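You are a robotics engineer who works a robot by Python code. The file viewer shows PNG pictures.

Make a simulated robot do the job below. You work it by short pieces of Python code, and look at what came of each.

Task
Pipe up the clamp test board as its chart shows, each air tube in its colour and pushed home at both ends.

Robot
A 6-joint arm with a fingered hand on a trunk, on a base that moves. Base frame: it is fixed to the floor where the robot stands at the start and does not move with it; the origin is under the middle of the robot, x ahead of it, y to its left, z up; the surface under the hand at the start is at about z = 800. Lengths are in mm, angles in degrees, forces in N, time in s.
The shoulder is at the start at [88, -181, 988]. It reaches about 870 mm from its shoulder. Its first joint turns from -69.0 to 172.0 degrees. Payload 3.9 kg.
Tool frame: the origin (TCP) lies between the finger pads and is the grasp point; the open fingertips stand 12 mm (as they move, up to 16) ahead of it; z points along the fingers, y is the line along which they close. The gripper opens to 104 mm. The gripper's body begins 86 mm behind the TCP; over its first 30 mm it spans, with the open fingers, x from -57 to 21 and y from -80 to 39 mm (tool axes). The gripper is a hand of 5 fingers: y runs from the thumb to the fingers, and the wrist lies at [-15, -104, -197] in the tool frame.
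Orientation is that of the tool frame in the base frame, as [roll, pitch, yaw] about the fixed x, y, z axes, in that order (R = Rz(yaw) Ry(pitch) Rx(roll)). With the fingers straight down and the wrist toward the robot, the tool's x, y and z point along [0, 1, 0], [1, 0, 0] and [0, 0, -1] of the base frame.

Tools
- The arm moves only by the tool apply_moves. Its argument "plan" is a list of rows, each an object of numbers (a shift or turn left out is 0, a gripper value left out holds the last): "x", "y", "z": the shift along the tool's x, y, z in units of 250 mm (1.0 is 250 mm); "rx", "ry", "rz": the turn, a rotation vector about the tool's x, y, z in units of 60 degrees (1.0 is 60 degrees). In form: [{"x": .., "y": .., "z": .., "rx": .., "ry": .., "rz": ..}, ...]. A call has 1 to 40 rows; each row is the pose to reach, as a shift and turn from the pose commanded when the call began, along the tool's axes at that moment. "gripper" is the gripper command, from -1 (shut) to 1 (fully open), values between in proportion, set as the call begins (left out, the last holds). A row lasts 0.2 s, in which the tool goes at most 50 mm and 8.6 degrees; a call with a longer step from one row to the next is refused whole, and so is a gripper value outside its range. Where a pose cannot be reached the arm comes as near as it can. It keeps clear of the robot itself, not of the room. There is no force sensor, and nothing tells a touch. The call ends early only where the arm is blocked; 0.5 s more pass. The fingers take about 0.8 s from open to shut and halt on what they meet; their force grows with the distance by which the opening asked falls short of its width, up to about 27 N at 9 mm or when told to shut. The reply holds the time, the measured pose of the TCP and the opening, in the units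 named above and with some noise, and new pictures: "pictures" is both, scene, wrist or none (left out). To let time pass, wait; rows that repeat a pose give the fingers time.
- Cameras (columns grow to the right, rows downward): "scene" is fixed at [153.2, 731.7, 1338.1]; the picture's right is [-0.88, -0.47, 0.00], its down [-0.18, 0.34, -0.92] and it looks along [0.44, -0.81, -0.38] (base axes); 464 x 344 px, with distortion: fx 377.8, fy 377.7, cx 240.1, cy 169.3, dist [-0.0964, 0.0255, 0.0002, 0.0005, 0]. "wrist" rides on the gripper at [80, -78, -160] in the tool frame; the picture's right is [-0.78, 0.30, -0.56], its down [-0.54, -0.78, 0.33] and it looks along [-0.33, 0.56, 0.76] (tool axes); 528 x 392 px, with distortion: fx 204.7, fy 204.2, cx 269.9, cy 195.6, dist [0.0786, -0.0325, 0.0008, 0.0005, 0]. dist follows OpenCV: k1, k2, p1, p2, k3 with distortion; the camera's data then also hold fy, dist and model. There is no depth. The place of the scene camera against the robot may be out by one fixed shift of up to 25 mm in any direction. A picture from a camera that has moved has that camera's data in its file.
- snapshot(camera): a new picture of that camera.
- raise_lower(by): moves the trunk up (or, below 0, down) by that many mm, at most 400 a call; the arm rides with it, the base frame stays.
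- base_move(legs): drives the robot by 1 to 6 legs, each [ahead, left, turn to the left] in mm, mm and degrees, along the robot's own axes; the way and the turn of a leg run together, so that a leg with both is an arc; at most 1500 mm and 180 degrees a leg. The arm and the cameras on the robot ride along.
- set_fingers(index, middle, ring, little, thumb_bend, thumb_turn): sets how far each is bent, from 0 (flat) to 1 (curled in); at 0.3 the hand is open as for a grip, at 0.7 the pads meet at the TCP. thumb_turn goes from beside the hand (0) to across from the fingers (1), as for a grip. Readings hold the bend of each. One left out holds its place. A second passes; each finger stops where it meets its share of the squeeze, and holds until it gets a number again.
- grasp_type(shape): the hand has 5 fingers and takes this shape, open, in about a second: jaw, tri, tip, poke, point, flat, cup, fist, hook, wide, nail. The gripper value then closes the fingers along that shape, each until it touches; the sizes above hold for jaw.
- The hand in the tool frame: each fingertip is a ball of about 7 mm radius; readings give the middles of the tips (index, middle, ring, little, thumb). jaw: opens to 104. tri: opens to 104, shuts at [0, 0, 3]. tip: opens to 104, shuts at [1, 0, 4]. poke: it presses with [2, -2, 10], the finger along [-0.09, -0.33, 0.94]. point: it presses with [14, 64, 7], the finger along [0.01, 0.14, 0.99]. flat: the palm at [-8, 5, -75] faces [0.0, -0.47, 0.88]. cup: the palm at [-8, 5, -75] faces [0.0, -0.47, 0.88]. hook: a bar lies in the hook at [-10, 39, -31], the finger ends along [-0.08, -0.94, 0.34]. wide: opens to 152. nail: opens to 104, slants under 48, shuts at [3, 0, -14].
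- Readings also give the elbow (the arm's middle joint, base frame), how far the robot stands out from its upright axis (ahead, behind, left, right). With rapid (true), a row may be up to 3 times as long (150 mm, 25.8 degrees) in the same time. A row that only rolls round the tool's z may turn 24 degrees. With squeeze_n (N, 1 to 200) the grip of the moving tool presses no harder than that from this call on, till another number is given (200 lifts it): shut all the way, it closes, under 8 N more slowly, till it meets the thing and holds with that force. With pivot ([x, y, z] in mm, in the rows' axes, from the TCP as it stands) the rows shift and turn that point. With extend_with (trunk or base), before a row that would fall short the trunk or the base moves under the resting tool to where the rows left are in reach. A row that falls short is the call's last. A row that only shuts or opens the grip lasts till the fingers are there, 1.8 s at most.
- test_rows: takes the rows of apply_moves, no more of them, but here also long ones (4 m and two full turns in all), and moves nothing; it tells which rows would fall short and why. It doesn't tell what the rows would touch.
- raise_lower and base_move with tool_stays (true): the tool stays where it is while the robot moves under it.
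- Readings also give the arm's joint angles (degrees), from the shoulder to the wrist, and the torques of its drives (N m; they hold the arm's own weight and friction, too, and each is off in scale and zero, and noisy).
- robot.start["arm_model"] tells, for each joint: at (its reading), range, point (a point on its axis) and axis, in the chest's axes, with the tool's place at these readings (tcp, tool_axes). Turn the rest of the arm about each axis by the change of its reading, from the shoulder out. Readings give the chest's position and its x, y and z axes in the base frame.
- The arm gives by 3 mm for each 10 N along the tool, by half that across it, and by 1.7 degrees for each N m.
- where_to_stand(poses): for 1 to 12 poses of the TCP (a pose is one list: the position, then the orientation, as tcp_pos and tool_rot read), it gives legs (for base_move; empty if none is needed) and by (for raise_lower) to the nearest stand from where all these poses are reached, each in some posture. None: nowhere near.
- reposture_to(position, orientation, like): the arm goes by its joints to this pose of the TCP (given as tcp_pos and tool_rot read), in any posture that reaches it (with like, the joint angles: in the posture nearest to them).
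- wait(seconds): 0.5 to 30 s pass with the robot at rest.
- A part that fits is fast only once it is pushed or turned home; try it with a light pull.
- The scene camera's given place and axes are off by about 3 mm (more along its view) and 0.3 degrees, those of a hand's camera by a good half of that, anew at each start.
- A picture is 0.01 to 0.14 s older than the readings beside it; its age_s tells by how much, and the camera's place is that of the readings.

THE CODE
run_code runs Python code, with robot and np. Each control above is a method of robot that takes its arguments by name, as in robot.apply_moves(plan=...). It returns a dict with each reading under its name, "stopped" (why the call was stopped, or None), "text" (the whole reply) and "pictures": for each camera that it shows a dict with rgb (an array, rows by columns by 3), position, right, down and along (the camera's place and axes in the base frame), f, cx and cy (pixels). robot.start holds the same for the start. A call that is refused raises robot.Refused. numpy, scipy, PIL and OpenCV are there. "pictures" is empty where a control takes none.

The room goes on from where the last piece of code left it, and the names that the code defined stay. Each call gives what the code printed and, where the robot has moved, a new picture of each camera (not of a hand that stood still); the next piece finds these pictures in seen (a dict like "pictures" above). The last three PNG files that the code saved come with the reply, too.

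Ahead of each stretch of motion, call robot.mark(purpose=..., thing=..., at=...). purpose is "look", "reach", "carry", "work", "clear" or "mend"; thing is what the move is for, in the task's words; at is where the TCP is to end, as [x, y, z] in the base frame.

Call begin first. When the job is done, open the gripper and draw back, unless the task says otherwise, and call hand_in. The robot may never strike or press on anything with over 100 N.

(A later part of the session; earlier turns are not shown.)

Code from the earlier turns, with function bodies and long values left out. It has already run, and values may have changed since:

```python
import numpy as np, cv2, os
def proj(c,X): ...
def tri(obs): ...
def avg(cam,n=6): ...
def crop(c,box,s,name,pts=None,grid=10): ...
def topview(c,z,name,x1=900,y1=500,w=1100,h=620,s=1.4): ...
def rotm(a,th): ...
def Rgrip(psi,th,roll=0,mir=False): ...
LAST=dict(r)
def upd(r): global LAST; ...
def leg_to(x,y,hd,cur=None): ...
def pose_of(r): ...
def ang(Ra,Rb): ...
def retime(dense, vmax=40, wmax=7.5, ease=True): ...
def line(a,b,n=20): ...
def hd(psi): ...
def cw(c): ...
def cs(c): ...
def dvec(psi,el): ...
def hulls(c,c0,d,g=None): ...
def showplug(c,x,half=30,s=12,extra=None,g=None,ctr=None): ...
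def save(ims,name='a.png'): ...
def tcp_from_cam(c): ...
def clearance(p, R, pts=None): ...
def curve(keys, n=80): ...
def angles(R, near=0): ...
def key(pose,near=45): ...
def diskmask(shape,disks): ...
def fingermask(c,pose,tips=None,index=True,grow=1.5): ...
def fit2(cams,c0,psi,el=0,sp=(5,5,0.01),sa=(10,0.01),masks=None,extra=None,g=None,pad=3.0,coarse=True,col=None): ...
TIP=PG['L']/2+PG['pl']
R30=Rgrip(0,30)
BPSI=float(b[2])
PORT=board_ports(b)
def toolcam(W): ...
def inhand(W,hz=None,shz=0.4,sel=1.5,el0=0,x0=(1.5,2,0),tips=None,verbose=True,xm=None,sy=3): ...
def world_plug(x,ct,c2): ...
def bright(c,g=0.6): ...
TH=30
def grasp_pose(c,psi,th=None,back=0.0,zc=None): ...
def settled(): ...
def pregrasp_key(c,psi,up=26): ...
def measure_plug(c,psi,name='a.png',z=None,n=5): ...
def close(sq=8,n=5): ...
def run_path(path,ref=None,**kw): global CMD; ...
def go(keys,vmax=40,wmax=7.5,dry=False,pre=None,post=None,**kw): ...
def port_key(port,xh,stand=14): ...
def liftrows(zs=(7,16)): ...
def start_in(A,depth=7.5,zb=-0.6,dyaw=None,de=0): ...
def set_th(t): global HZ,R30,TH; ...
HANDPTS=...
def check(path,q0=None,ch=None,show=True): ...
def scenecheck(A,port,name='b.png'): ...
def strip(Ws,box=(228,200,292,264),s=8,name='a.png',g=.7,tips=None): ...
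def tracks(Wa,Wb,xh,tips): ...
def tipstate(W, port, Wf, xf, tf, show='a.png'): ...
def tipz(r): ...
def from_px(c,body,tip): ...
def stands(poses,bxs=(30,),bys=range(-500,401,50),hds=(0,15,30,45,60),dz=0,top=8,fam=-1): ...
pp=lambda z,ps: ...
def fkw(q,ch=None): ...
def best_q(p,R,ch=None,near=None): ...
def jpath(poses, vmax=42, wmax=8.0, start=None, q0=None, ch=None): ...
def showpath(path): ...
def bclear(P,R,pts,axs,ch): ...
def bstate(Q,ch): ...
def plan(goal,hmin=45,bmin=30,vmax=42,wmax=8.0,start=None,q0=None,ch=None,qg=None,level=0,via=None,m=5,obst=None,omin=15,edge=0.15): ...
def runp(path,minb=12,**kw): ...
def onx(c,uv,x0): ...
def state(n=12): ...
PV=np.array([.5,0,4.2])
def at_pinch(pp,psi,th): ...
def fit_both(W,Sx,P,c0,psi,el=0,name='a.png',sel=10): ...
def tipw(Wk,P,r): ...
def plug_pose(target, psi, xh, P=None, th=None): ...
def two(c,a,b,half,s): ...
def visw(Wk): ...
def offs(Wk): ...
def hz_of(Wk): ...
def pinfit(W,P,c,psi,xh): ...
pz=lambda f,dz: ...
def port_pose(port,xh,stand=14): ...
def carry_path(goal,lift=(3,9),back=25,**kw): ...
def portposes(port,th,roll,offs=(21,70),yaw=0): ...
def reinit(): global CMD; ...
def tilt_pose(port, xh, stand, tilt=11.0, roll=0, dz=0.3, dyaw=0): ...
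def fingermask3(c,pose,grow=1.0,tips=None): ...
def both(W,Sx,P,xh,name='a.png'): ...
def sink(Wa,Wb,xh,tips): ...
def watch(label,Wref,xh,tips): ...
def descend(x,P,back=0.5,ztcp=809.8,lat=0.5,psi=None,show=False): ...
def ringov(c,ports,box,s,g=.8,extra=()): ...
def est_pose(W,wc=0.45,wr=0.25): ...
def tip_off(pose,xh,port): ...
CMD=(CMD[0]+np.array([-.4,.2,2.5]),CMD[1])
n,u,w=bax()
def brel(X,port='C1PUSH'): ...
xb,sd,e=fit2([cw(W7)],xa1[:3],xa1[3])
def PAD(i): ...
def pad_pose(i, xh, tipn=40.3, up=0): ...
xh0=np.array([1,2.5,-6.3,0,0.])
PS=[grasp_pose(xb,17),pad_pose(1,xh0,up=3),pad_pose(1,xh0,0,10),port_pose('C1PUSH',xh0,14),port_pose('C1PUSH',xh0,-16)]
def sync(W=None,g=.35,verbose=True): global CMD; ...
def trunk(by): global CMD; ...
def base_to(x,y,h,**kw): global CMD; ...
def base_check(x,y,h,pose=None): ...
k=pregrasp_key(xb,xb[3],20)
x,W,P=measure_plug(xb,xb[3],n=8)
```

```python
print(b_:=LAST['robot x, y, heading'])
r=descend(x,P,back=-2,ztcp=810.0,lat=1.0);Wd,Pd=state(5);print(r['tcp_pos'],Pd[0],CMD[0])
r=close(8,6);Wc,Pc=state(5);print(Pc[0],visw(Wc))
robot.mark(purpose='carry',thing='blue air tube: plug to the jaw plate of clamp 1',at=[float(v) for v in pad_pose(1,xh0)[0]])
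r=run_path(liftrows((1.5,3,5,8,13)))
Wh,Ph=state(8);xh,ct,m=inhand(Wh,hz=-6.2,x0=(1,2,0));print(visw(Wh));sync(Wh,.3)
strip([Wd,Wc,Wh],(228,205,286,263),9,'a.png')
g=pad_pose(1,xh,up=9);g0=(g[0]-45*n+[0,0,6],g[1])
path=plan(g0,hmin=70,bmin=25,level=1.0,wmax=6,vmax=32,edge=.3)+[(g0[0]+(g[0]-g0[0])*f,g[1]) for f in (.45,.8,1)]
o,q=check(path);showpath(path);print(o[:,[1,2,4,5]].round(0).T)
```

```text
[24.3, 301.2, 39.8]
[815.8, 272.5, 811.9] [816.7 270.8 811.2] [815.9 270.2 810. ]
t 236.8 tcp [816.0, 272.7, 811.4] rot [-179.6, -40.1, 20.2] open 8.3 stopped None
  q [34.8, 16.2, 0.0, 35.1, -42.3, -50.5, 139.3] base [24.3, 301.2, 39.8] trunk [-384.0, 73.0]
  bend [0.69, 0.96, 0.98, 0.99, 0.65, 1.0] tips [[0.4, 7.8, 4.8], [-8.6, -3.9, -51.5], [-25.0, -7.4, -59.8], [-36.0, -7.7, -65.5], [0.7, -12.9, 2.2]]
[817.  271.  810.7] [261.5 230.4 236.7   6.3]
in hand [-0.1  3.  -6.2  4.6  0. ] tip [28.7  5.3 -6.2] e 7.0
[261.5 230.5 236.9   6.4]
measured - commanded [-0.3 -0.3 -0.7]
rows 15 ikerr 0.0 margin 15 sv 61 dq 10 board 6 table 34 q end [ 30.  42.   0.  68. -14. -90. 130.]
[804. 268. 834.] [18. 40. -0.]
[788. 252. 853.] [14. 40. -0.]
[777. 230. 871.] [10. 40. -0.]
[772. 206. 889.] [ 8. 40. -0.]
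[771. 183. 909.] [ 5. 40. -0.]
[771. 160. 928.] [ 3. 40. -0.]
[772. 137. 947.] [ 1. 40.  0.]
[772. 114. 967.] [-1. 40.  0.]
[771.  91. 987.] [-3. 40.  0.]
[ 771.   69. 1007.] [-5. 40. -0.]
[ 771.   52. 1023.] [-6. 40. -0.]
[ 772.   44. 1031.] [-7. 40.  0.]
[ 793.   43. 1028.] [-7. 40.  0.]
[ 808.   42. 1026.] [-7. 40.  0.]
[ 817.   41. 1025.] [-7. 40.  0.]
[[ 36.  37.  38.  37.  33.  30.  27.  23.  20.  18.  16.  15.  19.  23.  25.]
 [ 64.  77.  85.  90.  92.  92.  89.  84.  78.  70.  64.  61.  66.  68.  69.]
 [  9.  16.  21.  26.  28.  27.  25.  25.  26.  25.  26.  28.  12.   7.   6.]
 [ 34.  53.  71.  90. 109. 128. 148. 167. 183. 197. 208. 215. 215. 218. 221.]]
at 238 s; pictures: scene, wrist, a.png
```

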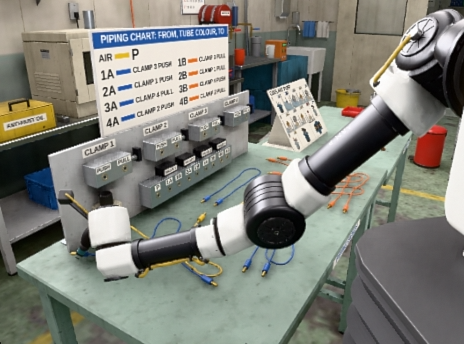

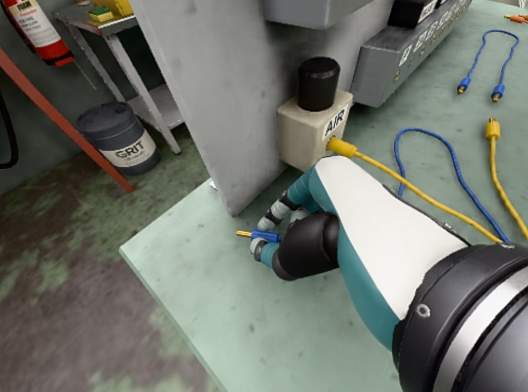

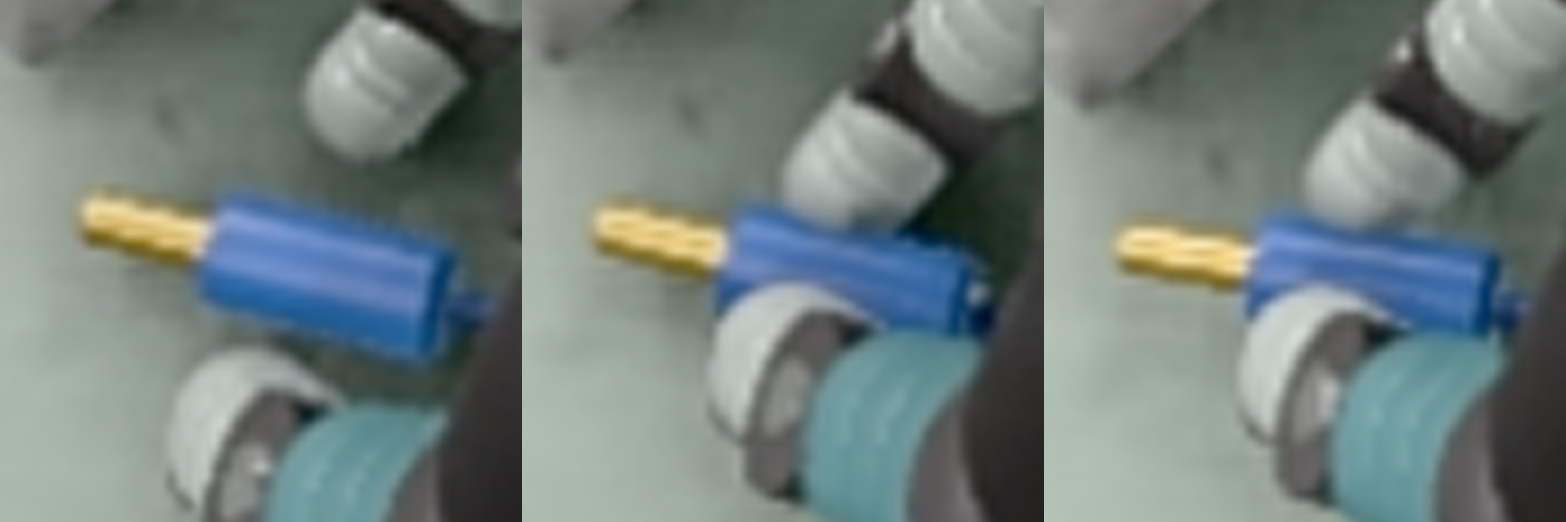

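```python
g=pad_pose(1,xh,up=7,tipn=37);g0=(g[0]-48*n+[0,0,6],g[1])
path=plan(g0,hmin=70,bmin=33,level=1.0,wmax=6,vmax=32,edge=.25)+[(g0[0]+(g[0]-g0[0])*f,g[1]) for f in (.45,.8,1)]
r=runp(path,minb=4)
W=avg('wrist',10);print(visw(W));sync(W,.3)
xh,ct,m=inhand(W,hz=-6.2,x0=(0,3,3))
def padlines(i):
    c=PAD(i);return [np.array([c+a*10*n+b*5.7*u for a,b in [(-1,-1),(1,-1),(1,1),(-1,1),(-1,-1)]])]
im=ringov(cw(W),['C2PUSH','C2PULL','C1PULL'],np.array([190,170,300,290]),8,extra=padlines(1))
save([im,showplug(bright(ct,.8),xh,30,11)],'a.png')
for nm,ps in [('cmd',CMD),('read',pose_of(LAST)),('cam',tcp_from_cam(W))]:
    M=ps[1]@R30.T;c=ps[0]+M@xh[:3]-PAD(1);print(nm,'plug centre - pad',np.array([c@n,c@u,c@w]))
```

```text
rows 15 ikerr 0.0 margin 15 sv 59 dq 11 board 4 table 35 q end [ 29.  43.   0.  69. -14. -91. 130.]
t 241.9 tcp [814.6, 39.1, 1021.4] rot [-179.4, -40.1, -7.4] open 0.0 stopped None
  q [27.7, 43.1, 0.0, 70.5, -13.1, -91.6, 130.7] base [24.3, 301.2, 39.8] trunk [-384.0, 73.0]
  bend [0.7, 1.0, 1.0, 1.0, 0.7, 1.0] tips [[2.6, 3.3, 4.0], [-9.9, -2.6, -58.5], [-25.0, -6.7, -64.0], [-35.9, -5.9, -69.8], [0.9, -7.0, 2.3]]
[263.  241.8 245.9   4.1]
measured - commanded [ 0.2 -1.9 -1.5]
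in hand [-2.6  3.1 -6.2  0.   0. ] tip [26.3  3.1 -6.2] e 1.8
cmd plug centre - pad [-17.4  -0.3  12.9]
read plug centre - pad [-16.7  -2.2  12.1]
cam plug centre - pad [-17.6  -1.   11.7]
at 242 s; pictures: scene, wrist, a.png
```

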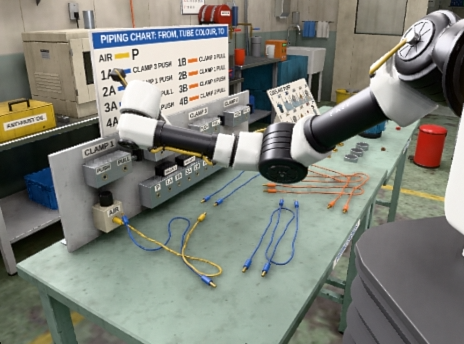

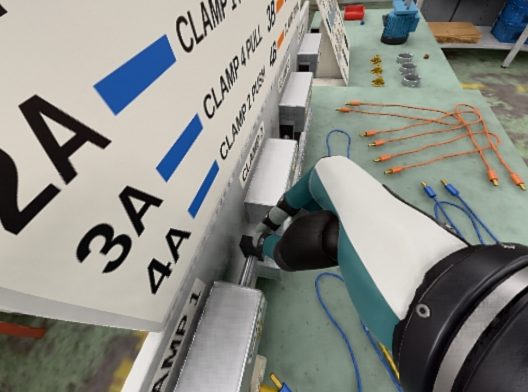

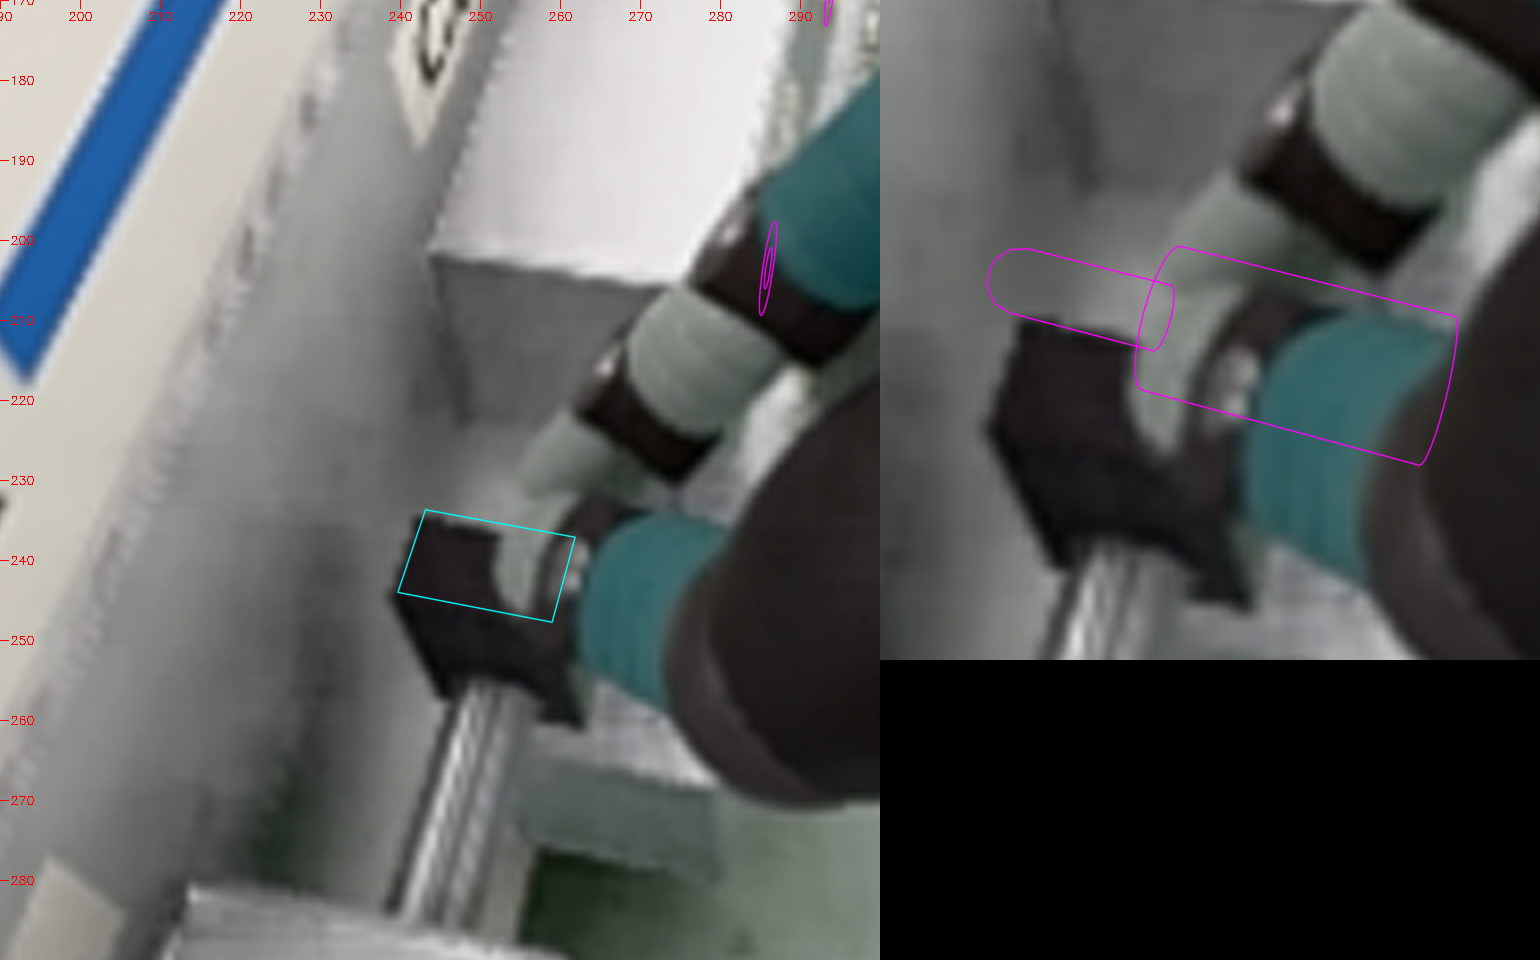

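```python
S=avg('scene',12);topview(cs(S),803,'c.png',900,420,720,560,1.6)
crop(S,(95,195,230,295),10,'b.png',None,10)
crop(bright(W,.7),(250,260,420,392),7,'a.png',None,10);
```

```text
at 242 s; pictures: c.png, b.png, a.png
```

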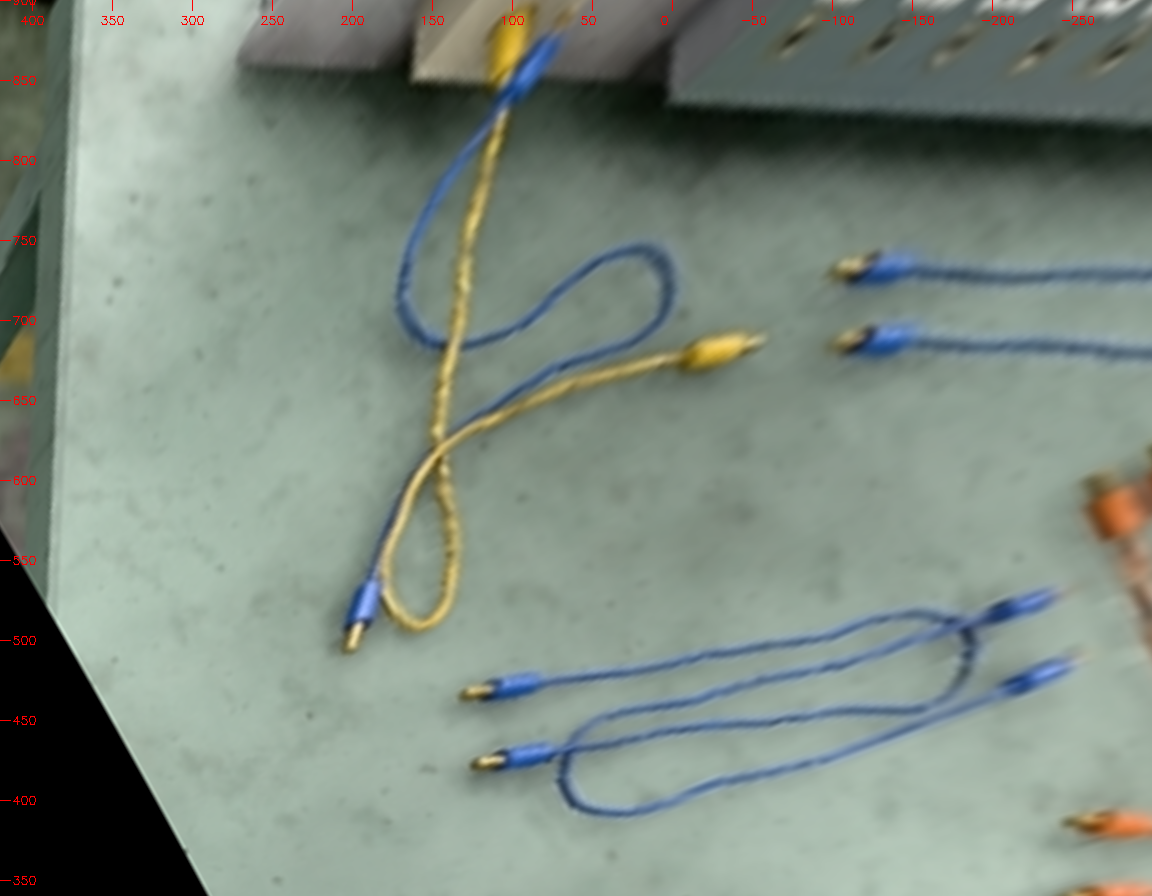

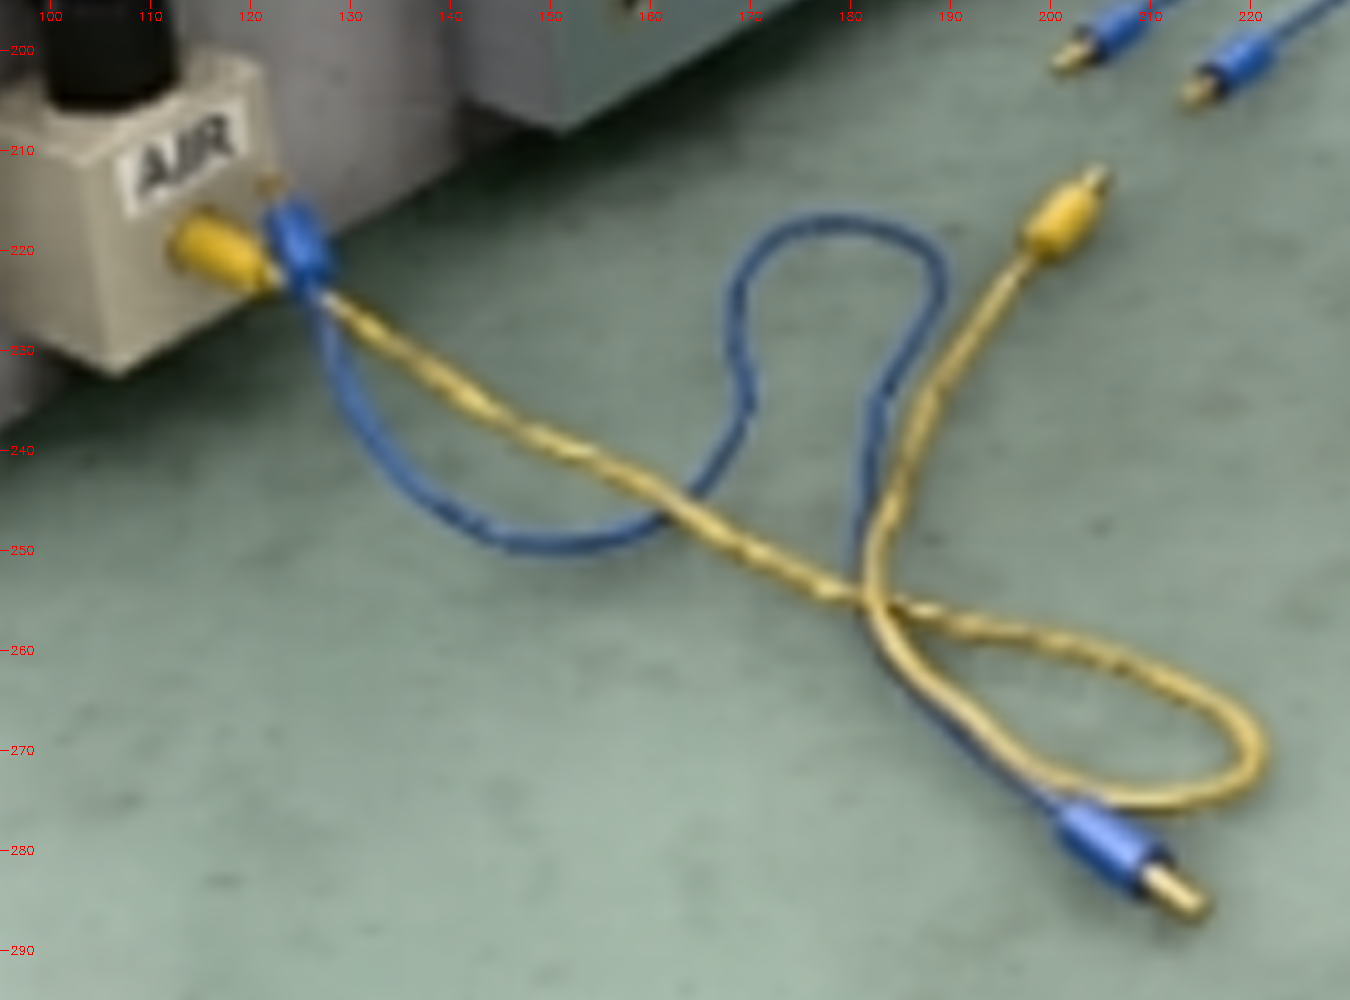

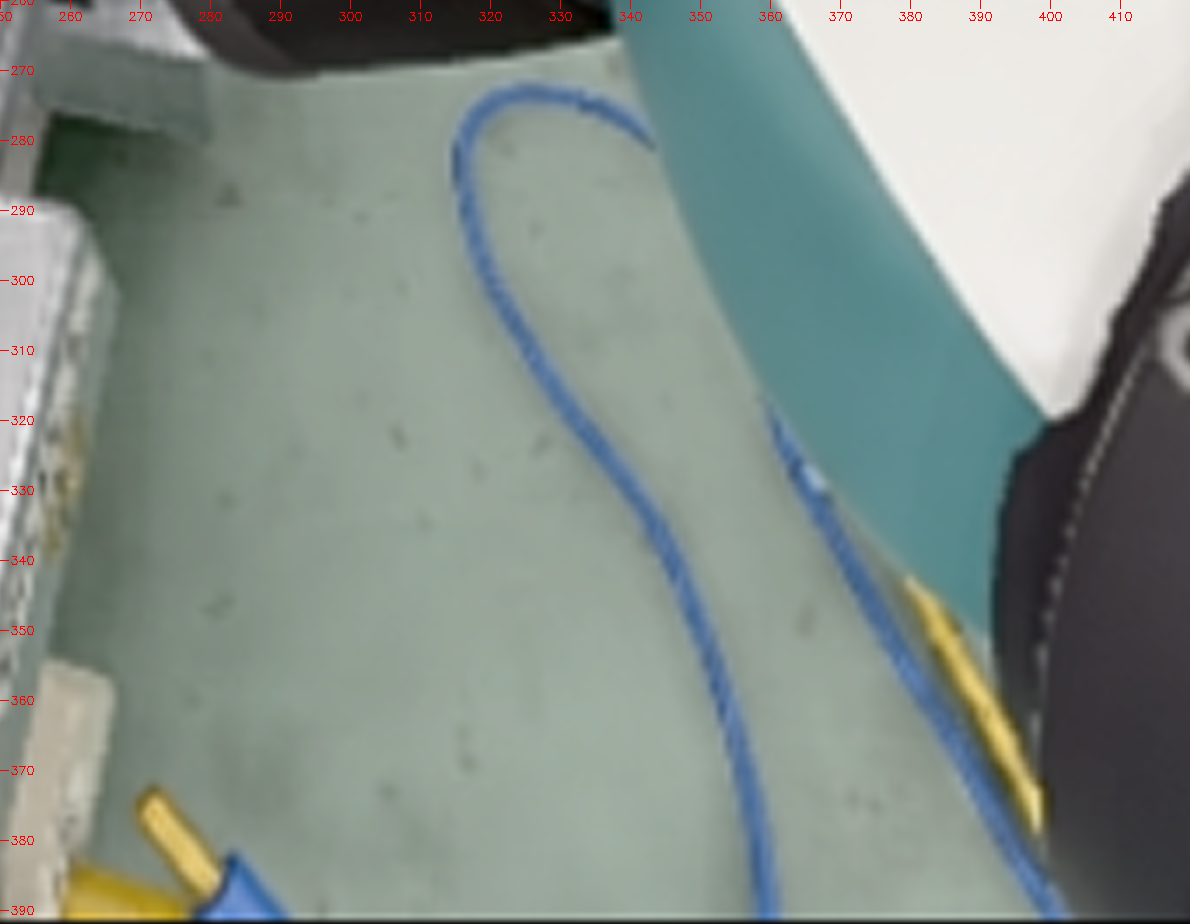

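```python
Xt,e1=tri([(cw(W),np.array([271.8,375.])),(cs(S),np.array([121.8,213.3]))]);Xf,e2=tri([(cw(W),np.array([281.5,387.5])),(cs(S),np.array([123.5,216.5]))]);print(Xt,e1,Xf,e2)
d=(Xt-Xf)/np.linalg.norm(Xt-Xf);print(d)
mk=diskmask(S['rgb'].shape,[((116,220),5),((119.5,221.5),3),((129,226),2.2)]);mw=diskmask(W['rgb'].shape,[((265,389),7),((272,391),6)])
xd,sd,e=fit2([cw(W),cs(S)],Xt-26*dvec(-40,10),-40,10,sp=(5,5,5),sa=(20,20),masks=[mw,mk]);print(xd,sd,e,brel(xd[:3],'AIR'),brel(xd[:3]+TIP*dvec(xd[3],xd[4]),'AIR'))
save([showplug(cs(S),xd,16,18),showplug(cw(W),xd,25,11)],'a.png')
```

```text
[798.4 148.4 867.5] [array([-0.4,  0.4]), array([ 0.2, -0. ])] [785.4 156.6 866. ] [array([-0.1,  0.1]), array([ 0.1, -0. ])]
[ 0.8 -0.5  0.1]
[775.9 163.3 864.6 -33.   -0.6] [0.1 0.1 0.4 0.5 1.4] 7.031577632163071 [-35.5  -1.6   9.4] [-10.5 -16.2   9.1]
at 242 s; pictures: a.png
```

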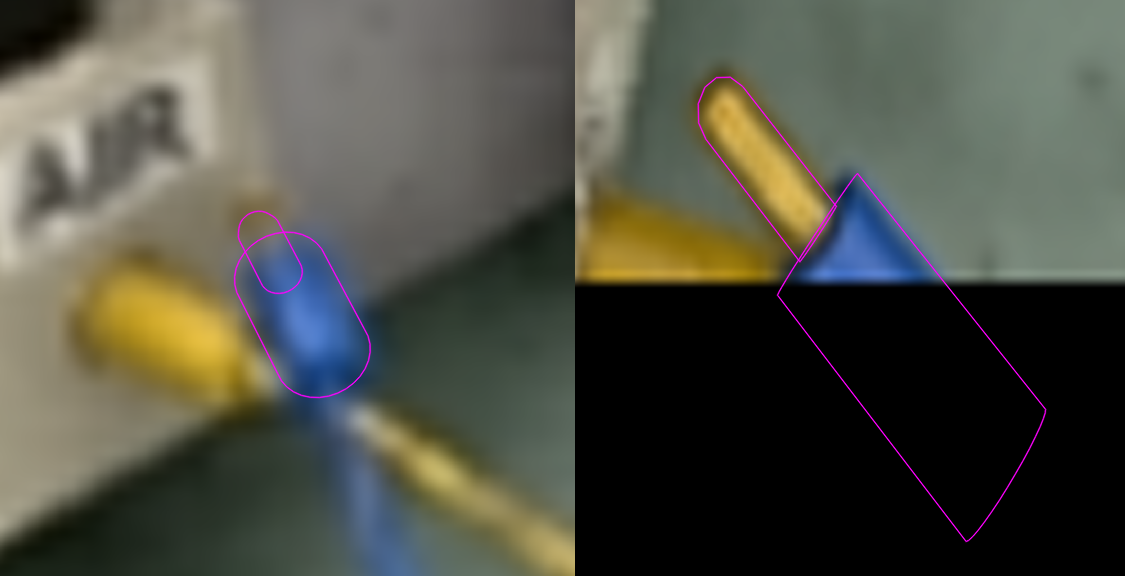

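```python
def air_pose(x,back=3.,off=-0.8,psi=None,lat=1.0,th=None):
    psi=x[3] if psi is None else psi;R=Rgrip(psi,(TH if th is None else th)+x[4])
    return x[:3]-back*dvec(x[3],x[4])-lat*hd(psi+90)+[0,0,off]-R@PV,R
g=air_pose(xd,psi=-31);pre=(g[0]+[0,0,22]-5*hd(-31),g[1])
robot.mark(purpose='mend',thing='plug of the blue air tube',at=[float(v) for v in g[0]])
p1=[(CMD[0]+d_,CMD[1]) for d_ in (-12*n+3*w,-35*n+3*w)]
path=p1+plan(pre,start=p1[-1],hmin=70,bmin=28,edge=.2);o,q=check(path+[g]);print(o[:,[1,2,4,5]].round(0).T)
r=runp(path,minb=3,gripper=-0.5)
W,P=state(10);S=avg('scene',10);sync(W,.4)
xd2,sd,e=fit2([cw(W)],xd[:3],xd[3],xd[4],sp=(5,5,.1),sa=(10,.5),masks=[fingermask(cw(W),P)]);print(xd2,sd,e)
save([showplug(bright(cw(W),.8),xd2,40,9),showplug(cs(S),xd2,20,18)],'a.png')
```

```text
rows 9 ikerr 0.8 margin 0 sv 1 dq 21 board 6 table 68 q end [ 58.  17.   0.   4. -41. -81. 172.]
[[ 21.  17.  15.  14.  16.  18.  13.   8.   0.]
 [ 68.  64.  70.  79.  77.  64.  46.  33.   1.]
 [  6.  19.  24.  29.  28.  28.  27.  26.  21.]
 [216. 212. 200. 180. 150. 122. 101.  90.  68.]]
rows 8 ikerr 0.0 margin 8 sv 33 dq 14 board 6 table 90 q end [ 49.  18.   0.  25. -38. -91. 164.]
t 244.0 tcp [765.8, 169.4, 887.7] rot [-179.7, -39.3, -30.9] open 25.5 stopped None
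  q [46.2, 18.0, 0.0, 30.9, -36.9, -93.6, 162.4] base [24.3, 301.2, 39.8] trunk [-384.0, 73.0]
  bend [0.59, 0.93, 0.95, 0.96, 0.6, 1.0] tips [[-0.8, 19.6, 4.0], [-8.4, -4.5, -48.1], [-24.8, -6.7, -55.3], [-37.1, -8.4, -62.2], [0.2, -20.3, 3.1]]
measured - commanded [-0.5  1.1 -0.9]
[777.1 165.  864.6 -38.7  -0.2] [0.1 0.1 0.1 0.4 0.5] 9.958914549029787
at 244 s; pictures: scene, wrist, a.png
```

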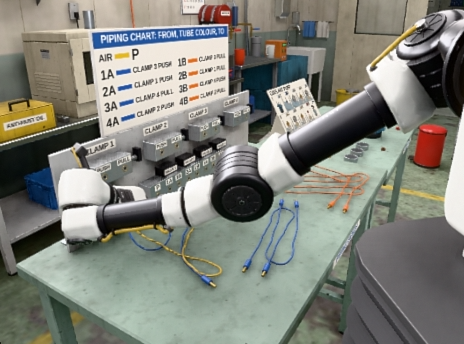

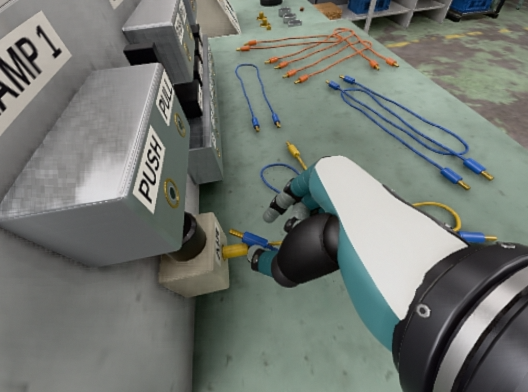

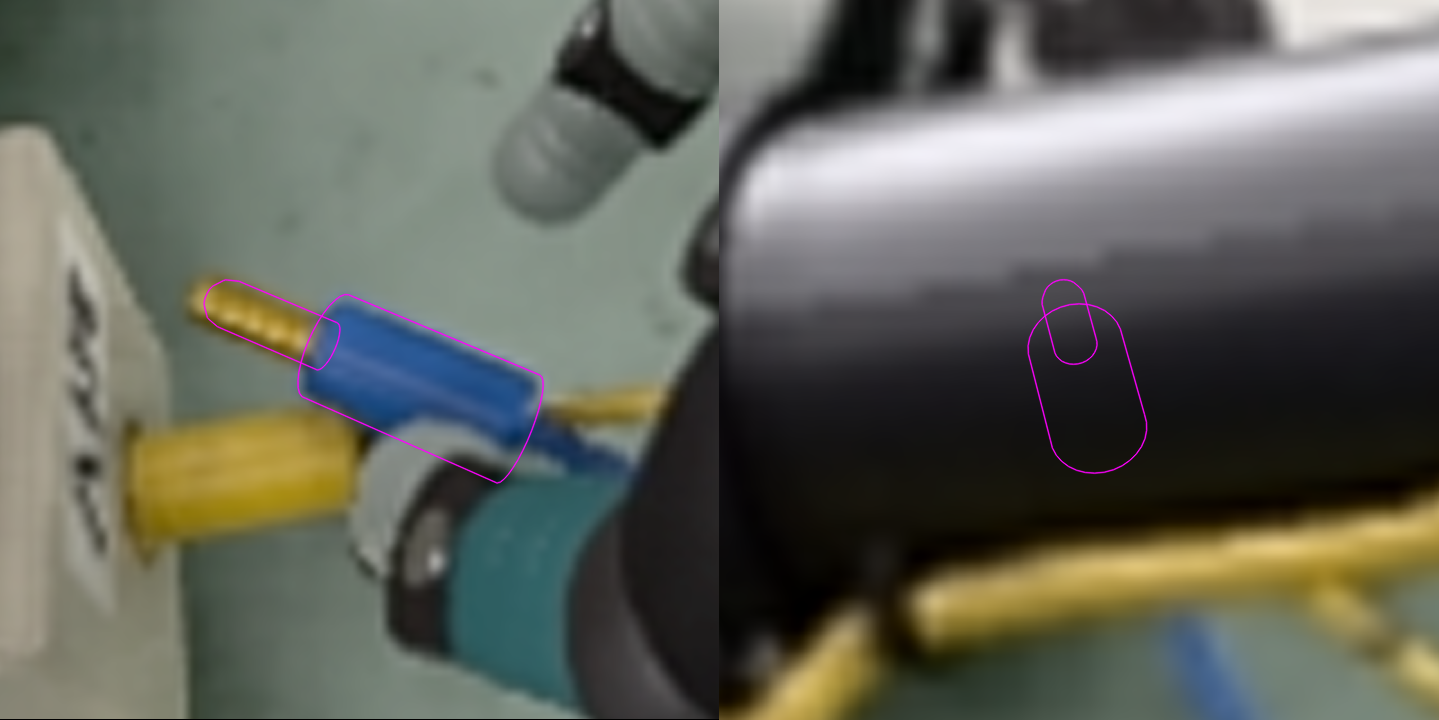

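```python
def ex(x): return np.r_[(x[:3]+26*dvec(x[3],x[4])-Xt)/0.8,(x[:3]+13*dvec(x[3],x[4])-Xf)/2.5]
xd2,sd,e=fit2([cw(W)],xd[:3],xd[3],6,sp=(5,5,3),sa=(10,10),masks=[fingermask(cw(W),P)|diskmask(W['rgb'].shape,[((237,251),7),((228,252),7),((272,243),3)])],extra=ex);print(xd2,sd,e)
save([showplug(bright(cw(W),.8),xd2,30,14)],'a.png')
for ps in (-22,-26,-30):
  for th in (32,38,44):
    g=air_pose(xd2,psi=ps,th=th);print(ps,th,end=' ');check(line(CMD,g,4)[1:])
```

```text
[777.3 163.9 862.8 -35.5   8.3] [0.1 0.4 0.8 0.6 1.5] 9.126556633998847
-22 32 rows 3 ikerr 0.0 margin 10 sv 40 dq 3 board 23 table 64 q end [ 41.  18.   0.  35. -38. -86. 159.]
-22 38 rows 3 ikerr 0.0 margin 7 sv 41 dq 4 board 23 table 57 q end [ 38.  18.   0.  36. -42. -84. 165.]
-22 44 rows 3 ikerr 0.0 margin 1 sv 43 dq 4 board 23 table 51 q end [ 37.  17.   0.  35. -47. -82. 171.]
-26 32 rows 3 ikerr 0.0 margin 9 sv 34 dq 4 board 21 table 64 q end [ 46.  18.   0.  26. -39. -86. 163.]
-26 38 rows 3 ikerr 0.0 margin 3 sv 37 dq 4 board 21 table 57 q end [ 43.  17.   0.  27. -43. -84. 169.]
-26 44 rows 3 ikerr 0.0 margin -3 sv 37 dq 5 board 22 table 51 q end [ 42.  16.   0.  26. -48. -83. 175.]
-30 32 rows 3 ikerr 0.0 margin 2 sv 11 dq 8 board 20 table 64 q end [ 54.  17.   0.  11. -40. -83. 170.]
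-30 38 rows 3 ikerr 0.0 margin -3 sv 17 dq 7 board 20 table 57 q end [ 50.  17.   0.  14. -45. -83. 175.]
-30 44 rows 3 ikerr 0.0 margin -10 sv 15 dq 8 board 20 table 51 q end [ 49.  16.   0.  12. -50. -81. 182.]
at 244 s; pictures: a.png
```

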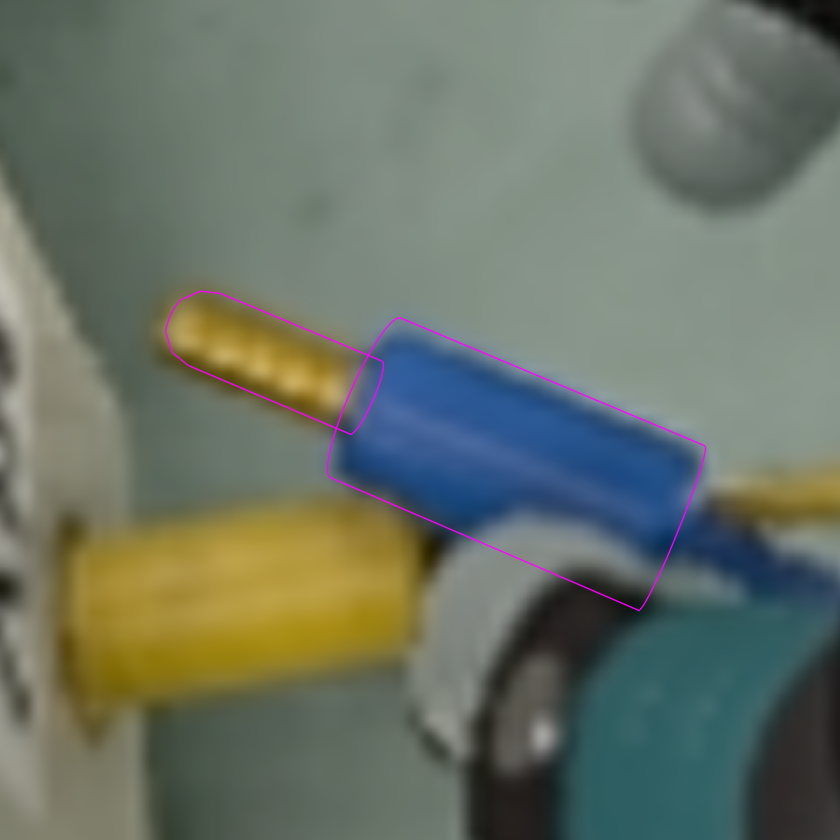

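```python
g=air_pose(xd2,back=2.5,psi=-26,th=33,off=-0.8);g=(g[0]+0.5*(CMD[0]-P[0])*[1,1,0]-[0,0,.4],g[1])
path=[(g[0]+np.array(d_),g[1]) for d_ in [(-2,1,15),(0,0,8),(0,0,2.5),(0,0,0)]];check(path)
r=run_path(path);Wd,Pd=state(6);sync(Wd,0)
r=close(8,6);Wc,Pc=state(8);print(visw(Wc))
set_th(33);xh,ct,m=inhand(Wc,hz=-3,x0=(5,2,-3),sel=4)
save([crop(bright(Wd,.7),(222,205,286,269),9,None,None,0),showplug(bright(ct,.7),xh,32,9)],'a.png')
```

```text
rows 4 ikerr 0.0 margin 8 sv 34 dq 5 board 21 table 63 q end [ 45.  18.   0.  26. -39. -85. 164.]
measured - commanded [ 1.9 -1.  -0.7]
t 247.3 tcp [774.5, 164.8, 863.7] rot [-179.5, -41.2, -26.1] open 8.5 stopped None
  q [43.8, 18.0, 0.0, 29.1, -38.7, -86.3, 163.4] base [24.3, 301.2, 39.8] trunk [-384.0, 73.0]
  bend [0.67, 1.0, 1.0, 1.0, 0.66, 1.0] tips [[1.1, 9.4, 4.3], [-8.4, -2.6, -57.0], [-25.5, -5.1, -65.2], [-36.8, -5.5, -70.0], [0.4, -13.2, 3.0]]
[263.  227.1 236.3   9.2]
in hand [ 3.7  1.2 -3.  -5.8  2.1] tip [32.4 -1.7 -1.9] e 11.0
at 247 s; pictures: scene, wrist, a.png
```

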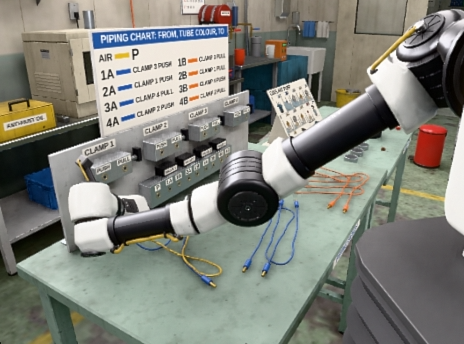

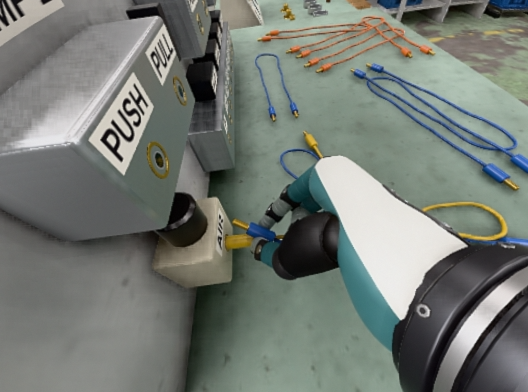

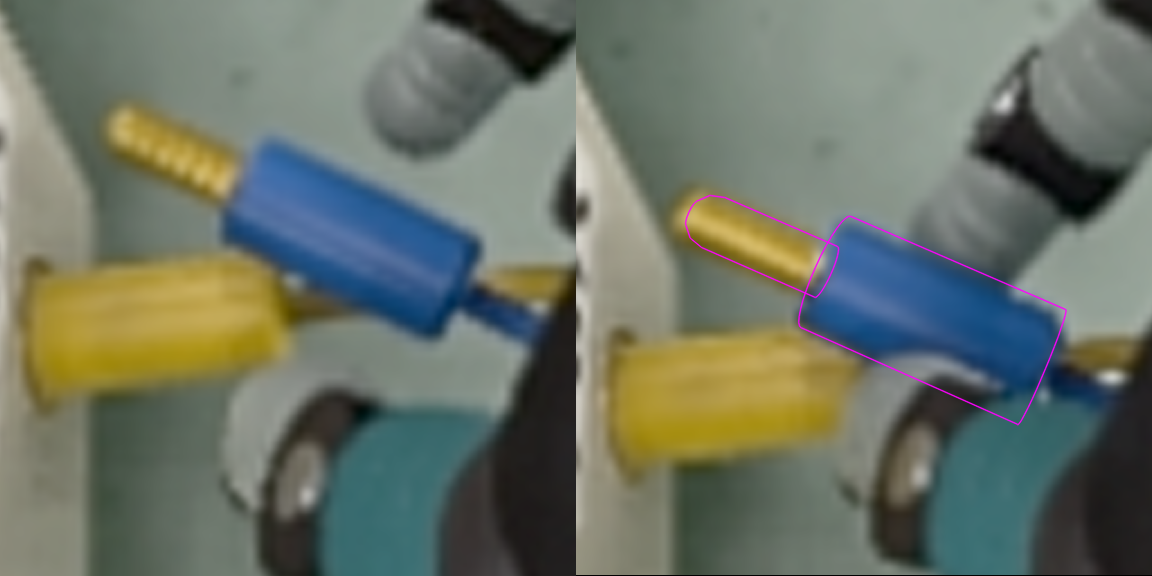

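```python
robot.mark(purpose='carry',thing='blue air tube to CLAMP 1 PUSH',at=[float(v) for v in PORT['C1PUSH']-[45,0,-3]])
r=go([(CMD[0]+[-8,4,30],-20,40,0),(np.array([750.,180,945]),16,33,0)],vmax=25,wmax=7,pre=liftrows((3,)))
W,P=state(14);Sx=avg('scene',14);print(visw(W));sync(W,.3)
xh,ct,m=inhand(W,hz=-2.7,x0=(4,1.5,-4),sel=12,shz=2)
xh2,xw=both(W,Sx,P,xh)
```

```text
rows 9 ikerr 0.0 margin 8 sv 36 dq 13 board 21 table 66 q end [ 17.  30.   0.  87. -17. -89. 118.]
t 249.6 tcp [752.7, 180.2, 945.7] rot [-179.6, -33.2, 16.1] open 8.5 stopped None
  q [17.0, 30.2, 0.0, 87.4, -16.3, -89.1, 117.9] base [24.3, 301.2, 39.8] trunk [-384.0, 73.0]
  bend [0.67, 1.0, 1.0, 1.0, 0.66, 1.0] tips [[1.1, 9.4, 4.3], [-8.2, -1.6, -58.8], [-25.5, -5.1, -65.2], [-37.0, -4.9, -69.9], [0.4, -13.2, 3.0]]
[263.  227.2 236.5   9.3]
measured - commanded [1.5 0.4 0. ]
in hand [ 3.3  1.3 -2.5 -5.8  0.7] tip [32.1 -1.6 -2.2] e 17.5
both: in hand [ 2.2  3.8  3.4 -5.   3.8] sd [0.2 0.2 0.5 0.4 0.8] tip [30.9  1.3  5.4] e 17.6
at 250 s; pictures: scene, wrist, a.png
```

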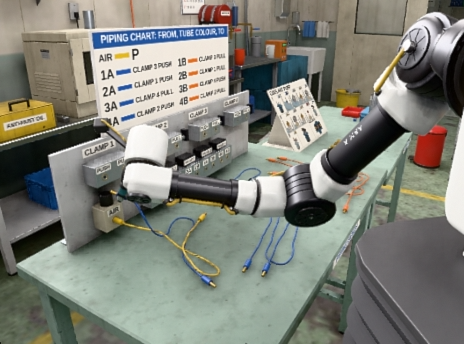

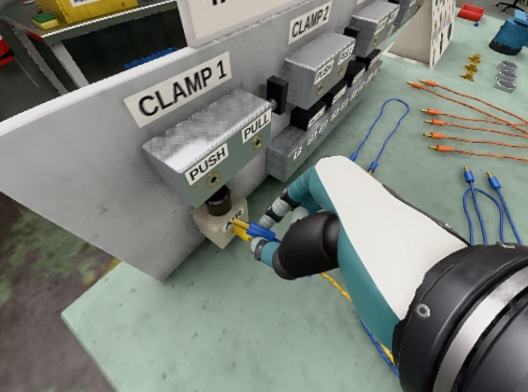

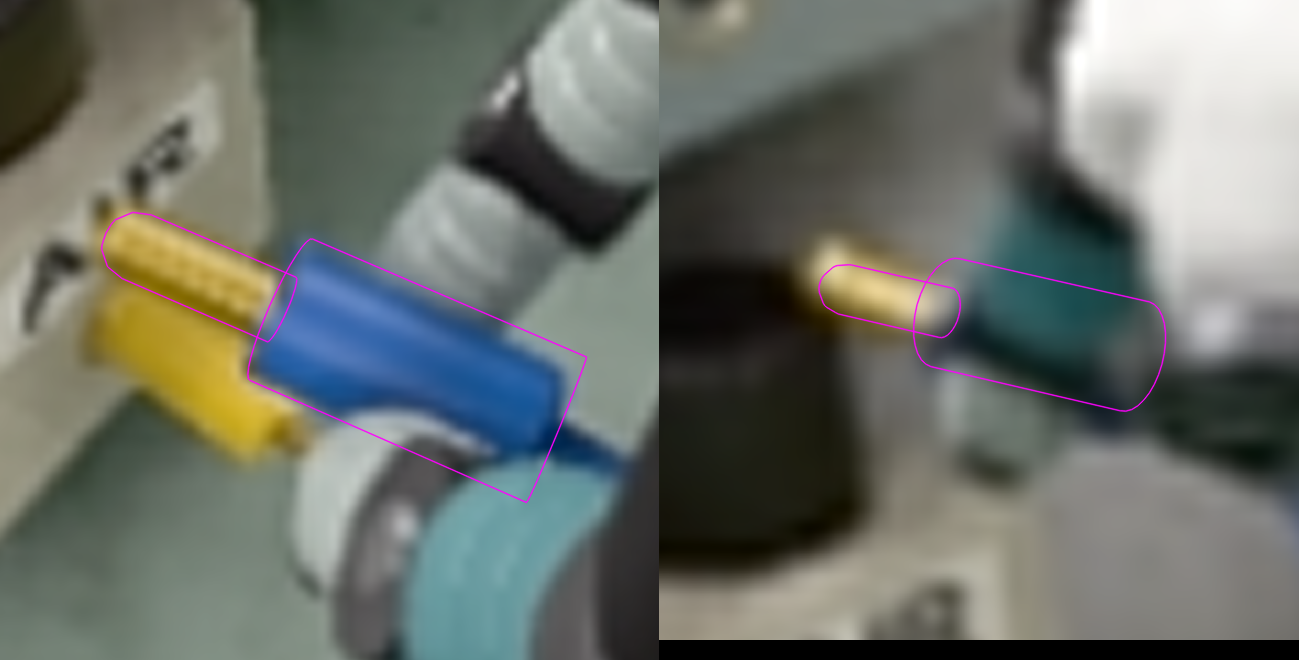

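```python
d=dvec(xw[3],xw[4]);ow=proj(cw(W),xw[:3]+8*d)[0]-30;os_=proj(cs(Sx),xw[:3]+8*d)[0]-16
M=R30@P[1].T
for nm,a,b in [('tip ctr',(133,238),(838-660,270)),('root',(278,307),(945-660,305))]:
    X,e=tri([(cw(W),ow+np.array(a)/11),(cs(Sx),os_+np.array(b)/20)]);print(nm,M@(X-P[0]),e)
yy,xx=np.mgrid[:392,:528];pp=(np.stack([xx,yy],-1)-ow)*11
mk=(pp[...,1]>265+0.47*(pp[...,0]-100))&(pp[...,0]<245)|((pp[...,1]>385)&(pp[...,0]<320))
X0=P[0]+M.T@np.array([3.5,1.5,-2.5]);psi=16-3
def ex(x):
    c=M@(x[:3]-P[0]);return [(c[2]+2.0)/1.0]
x5,sd,e=fit2([cw(W),cs(Sx)],X0,psi,17,sp=(4,4,4),sa=(10,10),masks=[fingermask(cw(W),P,grow=1)|mk,fingermask(cs(Sx),P,grow=.5)],extra=ex,coarse=False)
c=M@(x5[:3]-P[0]);d=M@dvec(x5[3],x5[4]);xh=np.r_[c,np.degrees(np.arctan2(d[1],d[0])),np.degrees(np.arcsin(d[2]))];print(xh,sd,e,'tip ctr',c+26*d)
save([showplug(bright(cw(W),.8),x5,30,11),showplug(bright(cs(Sx),.8),x5,16,20)],'a.png')
```

```text
tip ctr [28.   2.4  8. ] [array([-0.2,  0.1]), array([ 0.1, -0. ])]
root [14.6  3.1  5.3] [array([ 0.1, -0. ]), array([-0.1,  0. ])]
[ 3.9  2.7 -0.5 -2.5 13.8] [0.2 0.3 0.6 0.8 1.5] 9.313724622009351 tip ctr [29.2  1.5  5.7]
at 250 s; pictures: a.png
```

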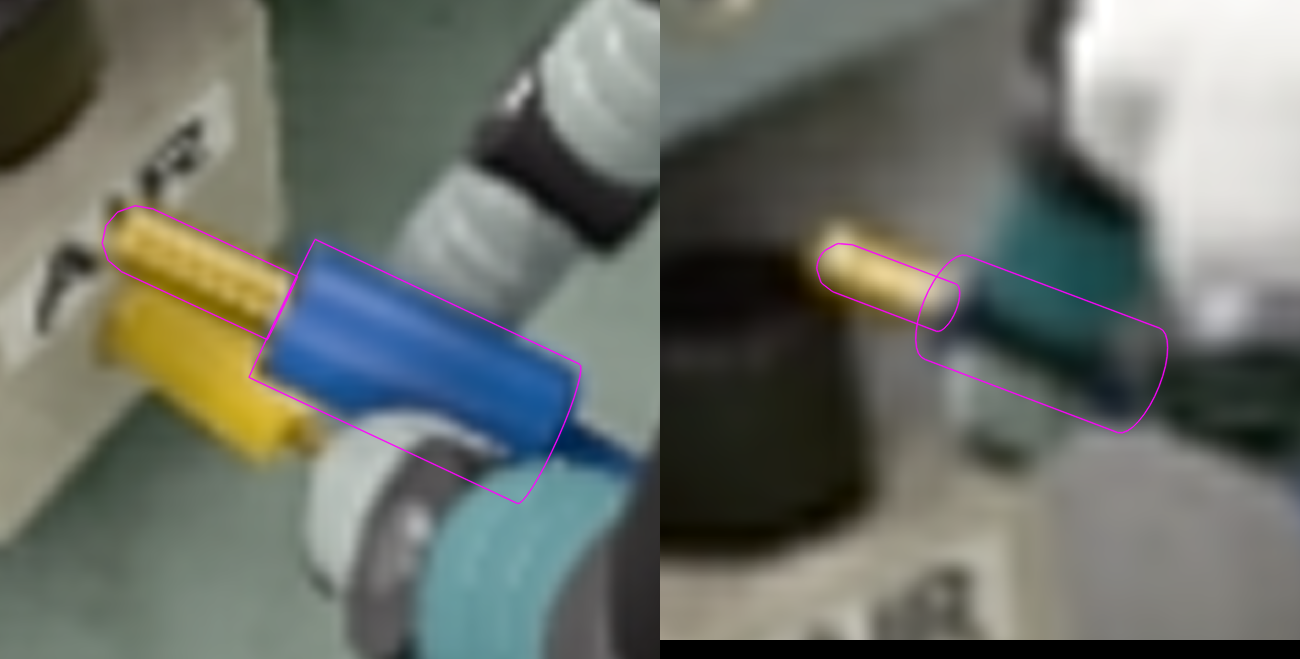

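```python
def reframe(xh,th):
    c=R30.T@xh[:3];d=R30.T@dvec(xh[3],xh[4]);set_th(th);c=R30@c;d=R30@d
    return np.r_[c,np.degrees(np.arctan2(d[1],d[0])),np.degrees(np.arcsin(d[2]))]
xh[4]=15;xh=reframe(xh,19);print(xh)
g=tilt_pose('C1PUSH',xh,22,tilt=1,dz=0)
path=retime(curve([key(CMD,0),(g[0]-22*n-[0,0,3],*angles(g[1],0)),key(g,0)]),22,6)
r=runp(path)
W,P=state(14);Sx=avg('scene',14);print(visw(W));sync(W,.3)
for nm,ps in [('cmd',CMD),('read',pose_of(LAST)),('cam',P),('est',est_pose(W))]:print(nm,*tip_off(ps,xh,'C1PUSH'))
X,d=world_plug(xh,toolcam(W),cw(W));xw=np.r_[X,np.degrees(np.arctan2(d[1],d[0])),np.degrees(np.arcsin(d[2]))]
def drawplug(im,c,x,box,s,col=(0,255,255)):
    for H in hulls(c,x[:3],dvec(x[3],x[4]),None)[:2]:cv2.polylines(im,[np.round((H-box[:2])*s*8).astype(np.int32)],True,col,1,cv2.LINE_AA,3)
    return im
def viewboth(W,Sx,xw,port,name='a.png',c=None):
    c=c or cw(W);m=(proj(c,PORT[port])[0]+proj(c,xw[:3])[0])/2;bx=np.r_[m-[42,38],m+[42,38]];m=proj(cs(Sx),PORT[port])[0];bs=np.r_[m-[10,16],m+[26,16]]
    save([drawplug(ringov(c,[port],bx,9),c,xw,bx,9),drawplug(ringov(cs(Sx),[port],bs,21),cs(Sx),xw,bs,21)],name)
viewboth(W,Sx,xw,'C1PUSH')
```

```text
[ 3.7  2.7 -1.5 -2.5  1. ]
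rows 6 ikerr 0.0 margin 9 sv 81 dq 5 board 44 table 152 q end [  38.   26.    0.   67.  -21. -106.  114.]
t 251.5 tcp [758.7, 173.6, 977.1] rot [-179.6, -18.9, 0.1] open 8.5 stopped None
  q [37.5, 26.5, 0.0, 68.2, -20.7, -106.4, 113.3] base [24.3, 301.2, 39.8] trunk [-384.0, 73.0]
  bend [0.67, 1.0, 1.0, 1.0, 0.66, 1.0] tips [[1.1, 9.4, 4.3], [-8.0, -1.7, -59.3], [-25.4, -4.4, -65.2], [-37.0, -4.9, -69.9], [0.5, -13.1, 3.2]]
[263.  227.2 236.7   9.5]
measured - commanded [ 0.8 -1.1  1.1]
cmd [-21.7  -0.3   0.3] 1.0969580790089393e-14 1.0000000000020133
read [-20.8  -0.9   1.2] 0.3542929878401684 0.8974889827153795
cam [-21.6  -0.9   1. ] 0.45489522739583693 0.9469102479938941
est [-21.4  -0.7   0.9] 0.26967476324480794 0.9479019935242428
at 252 s; pictures: scene, wrist, a.png
```

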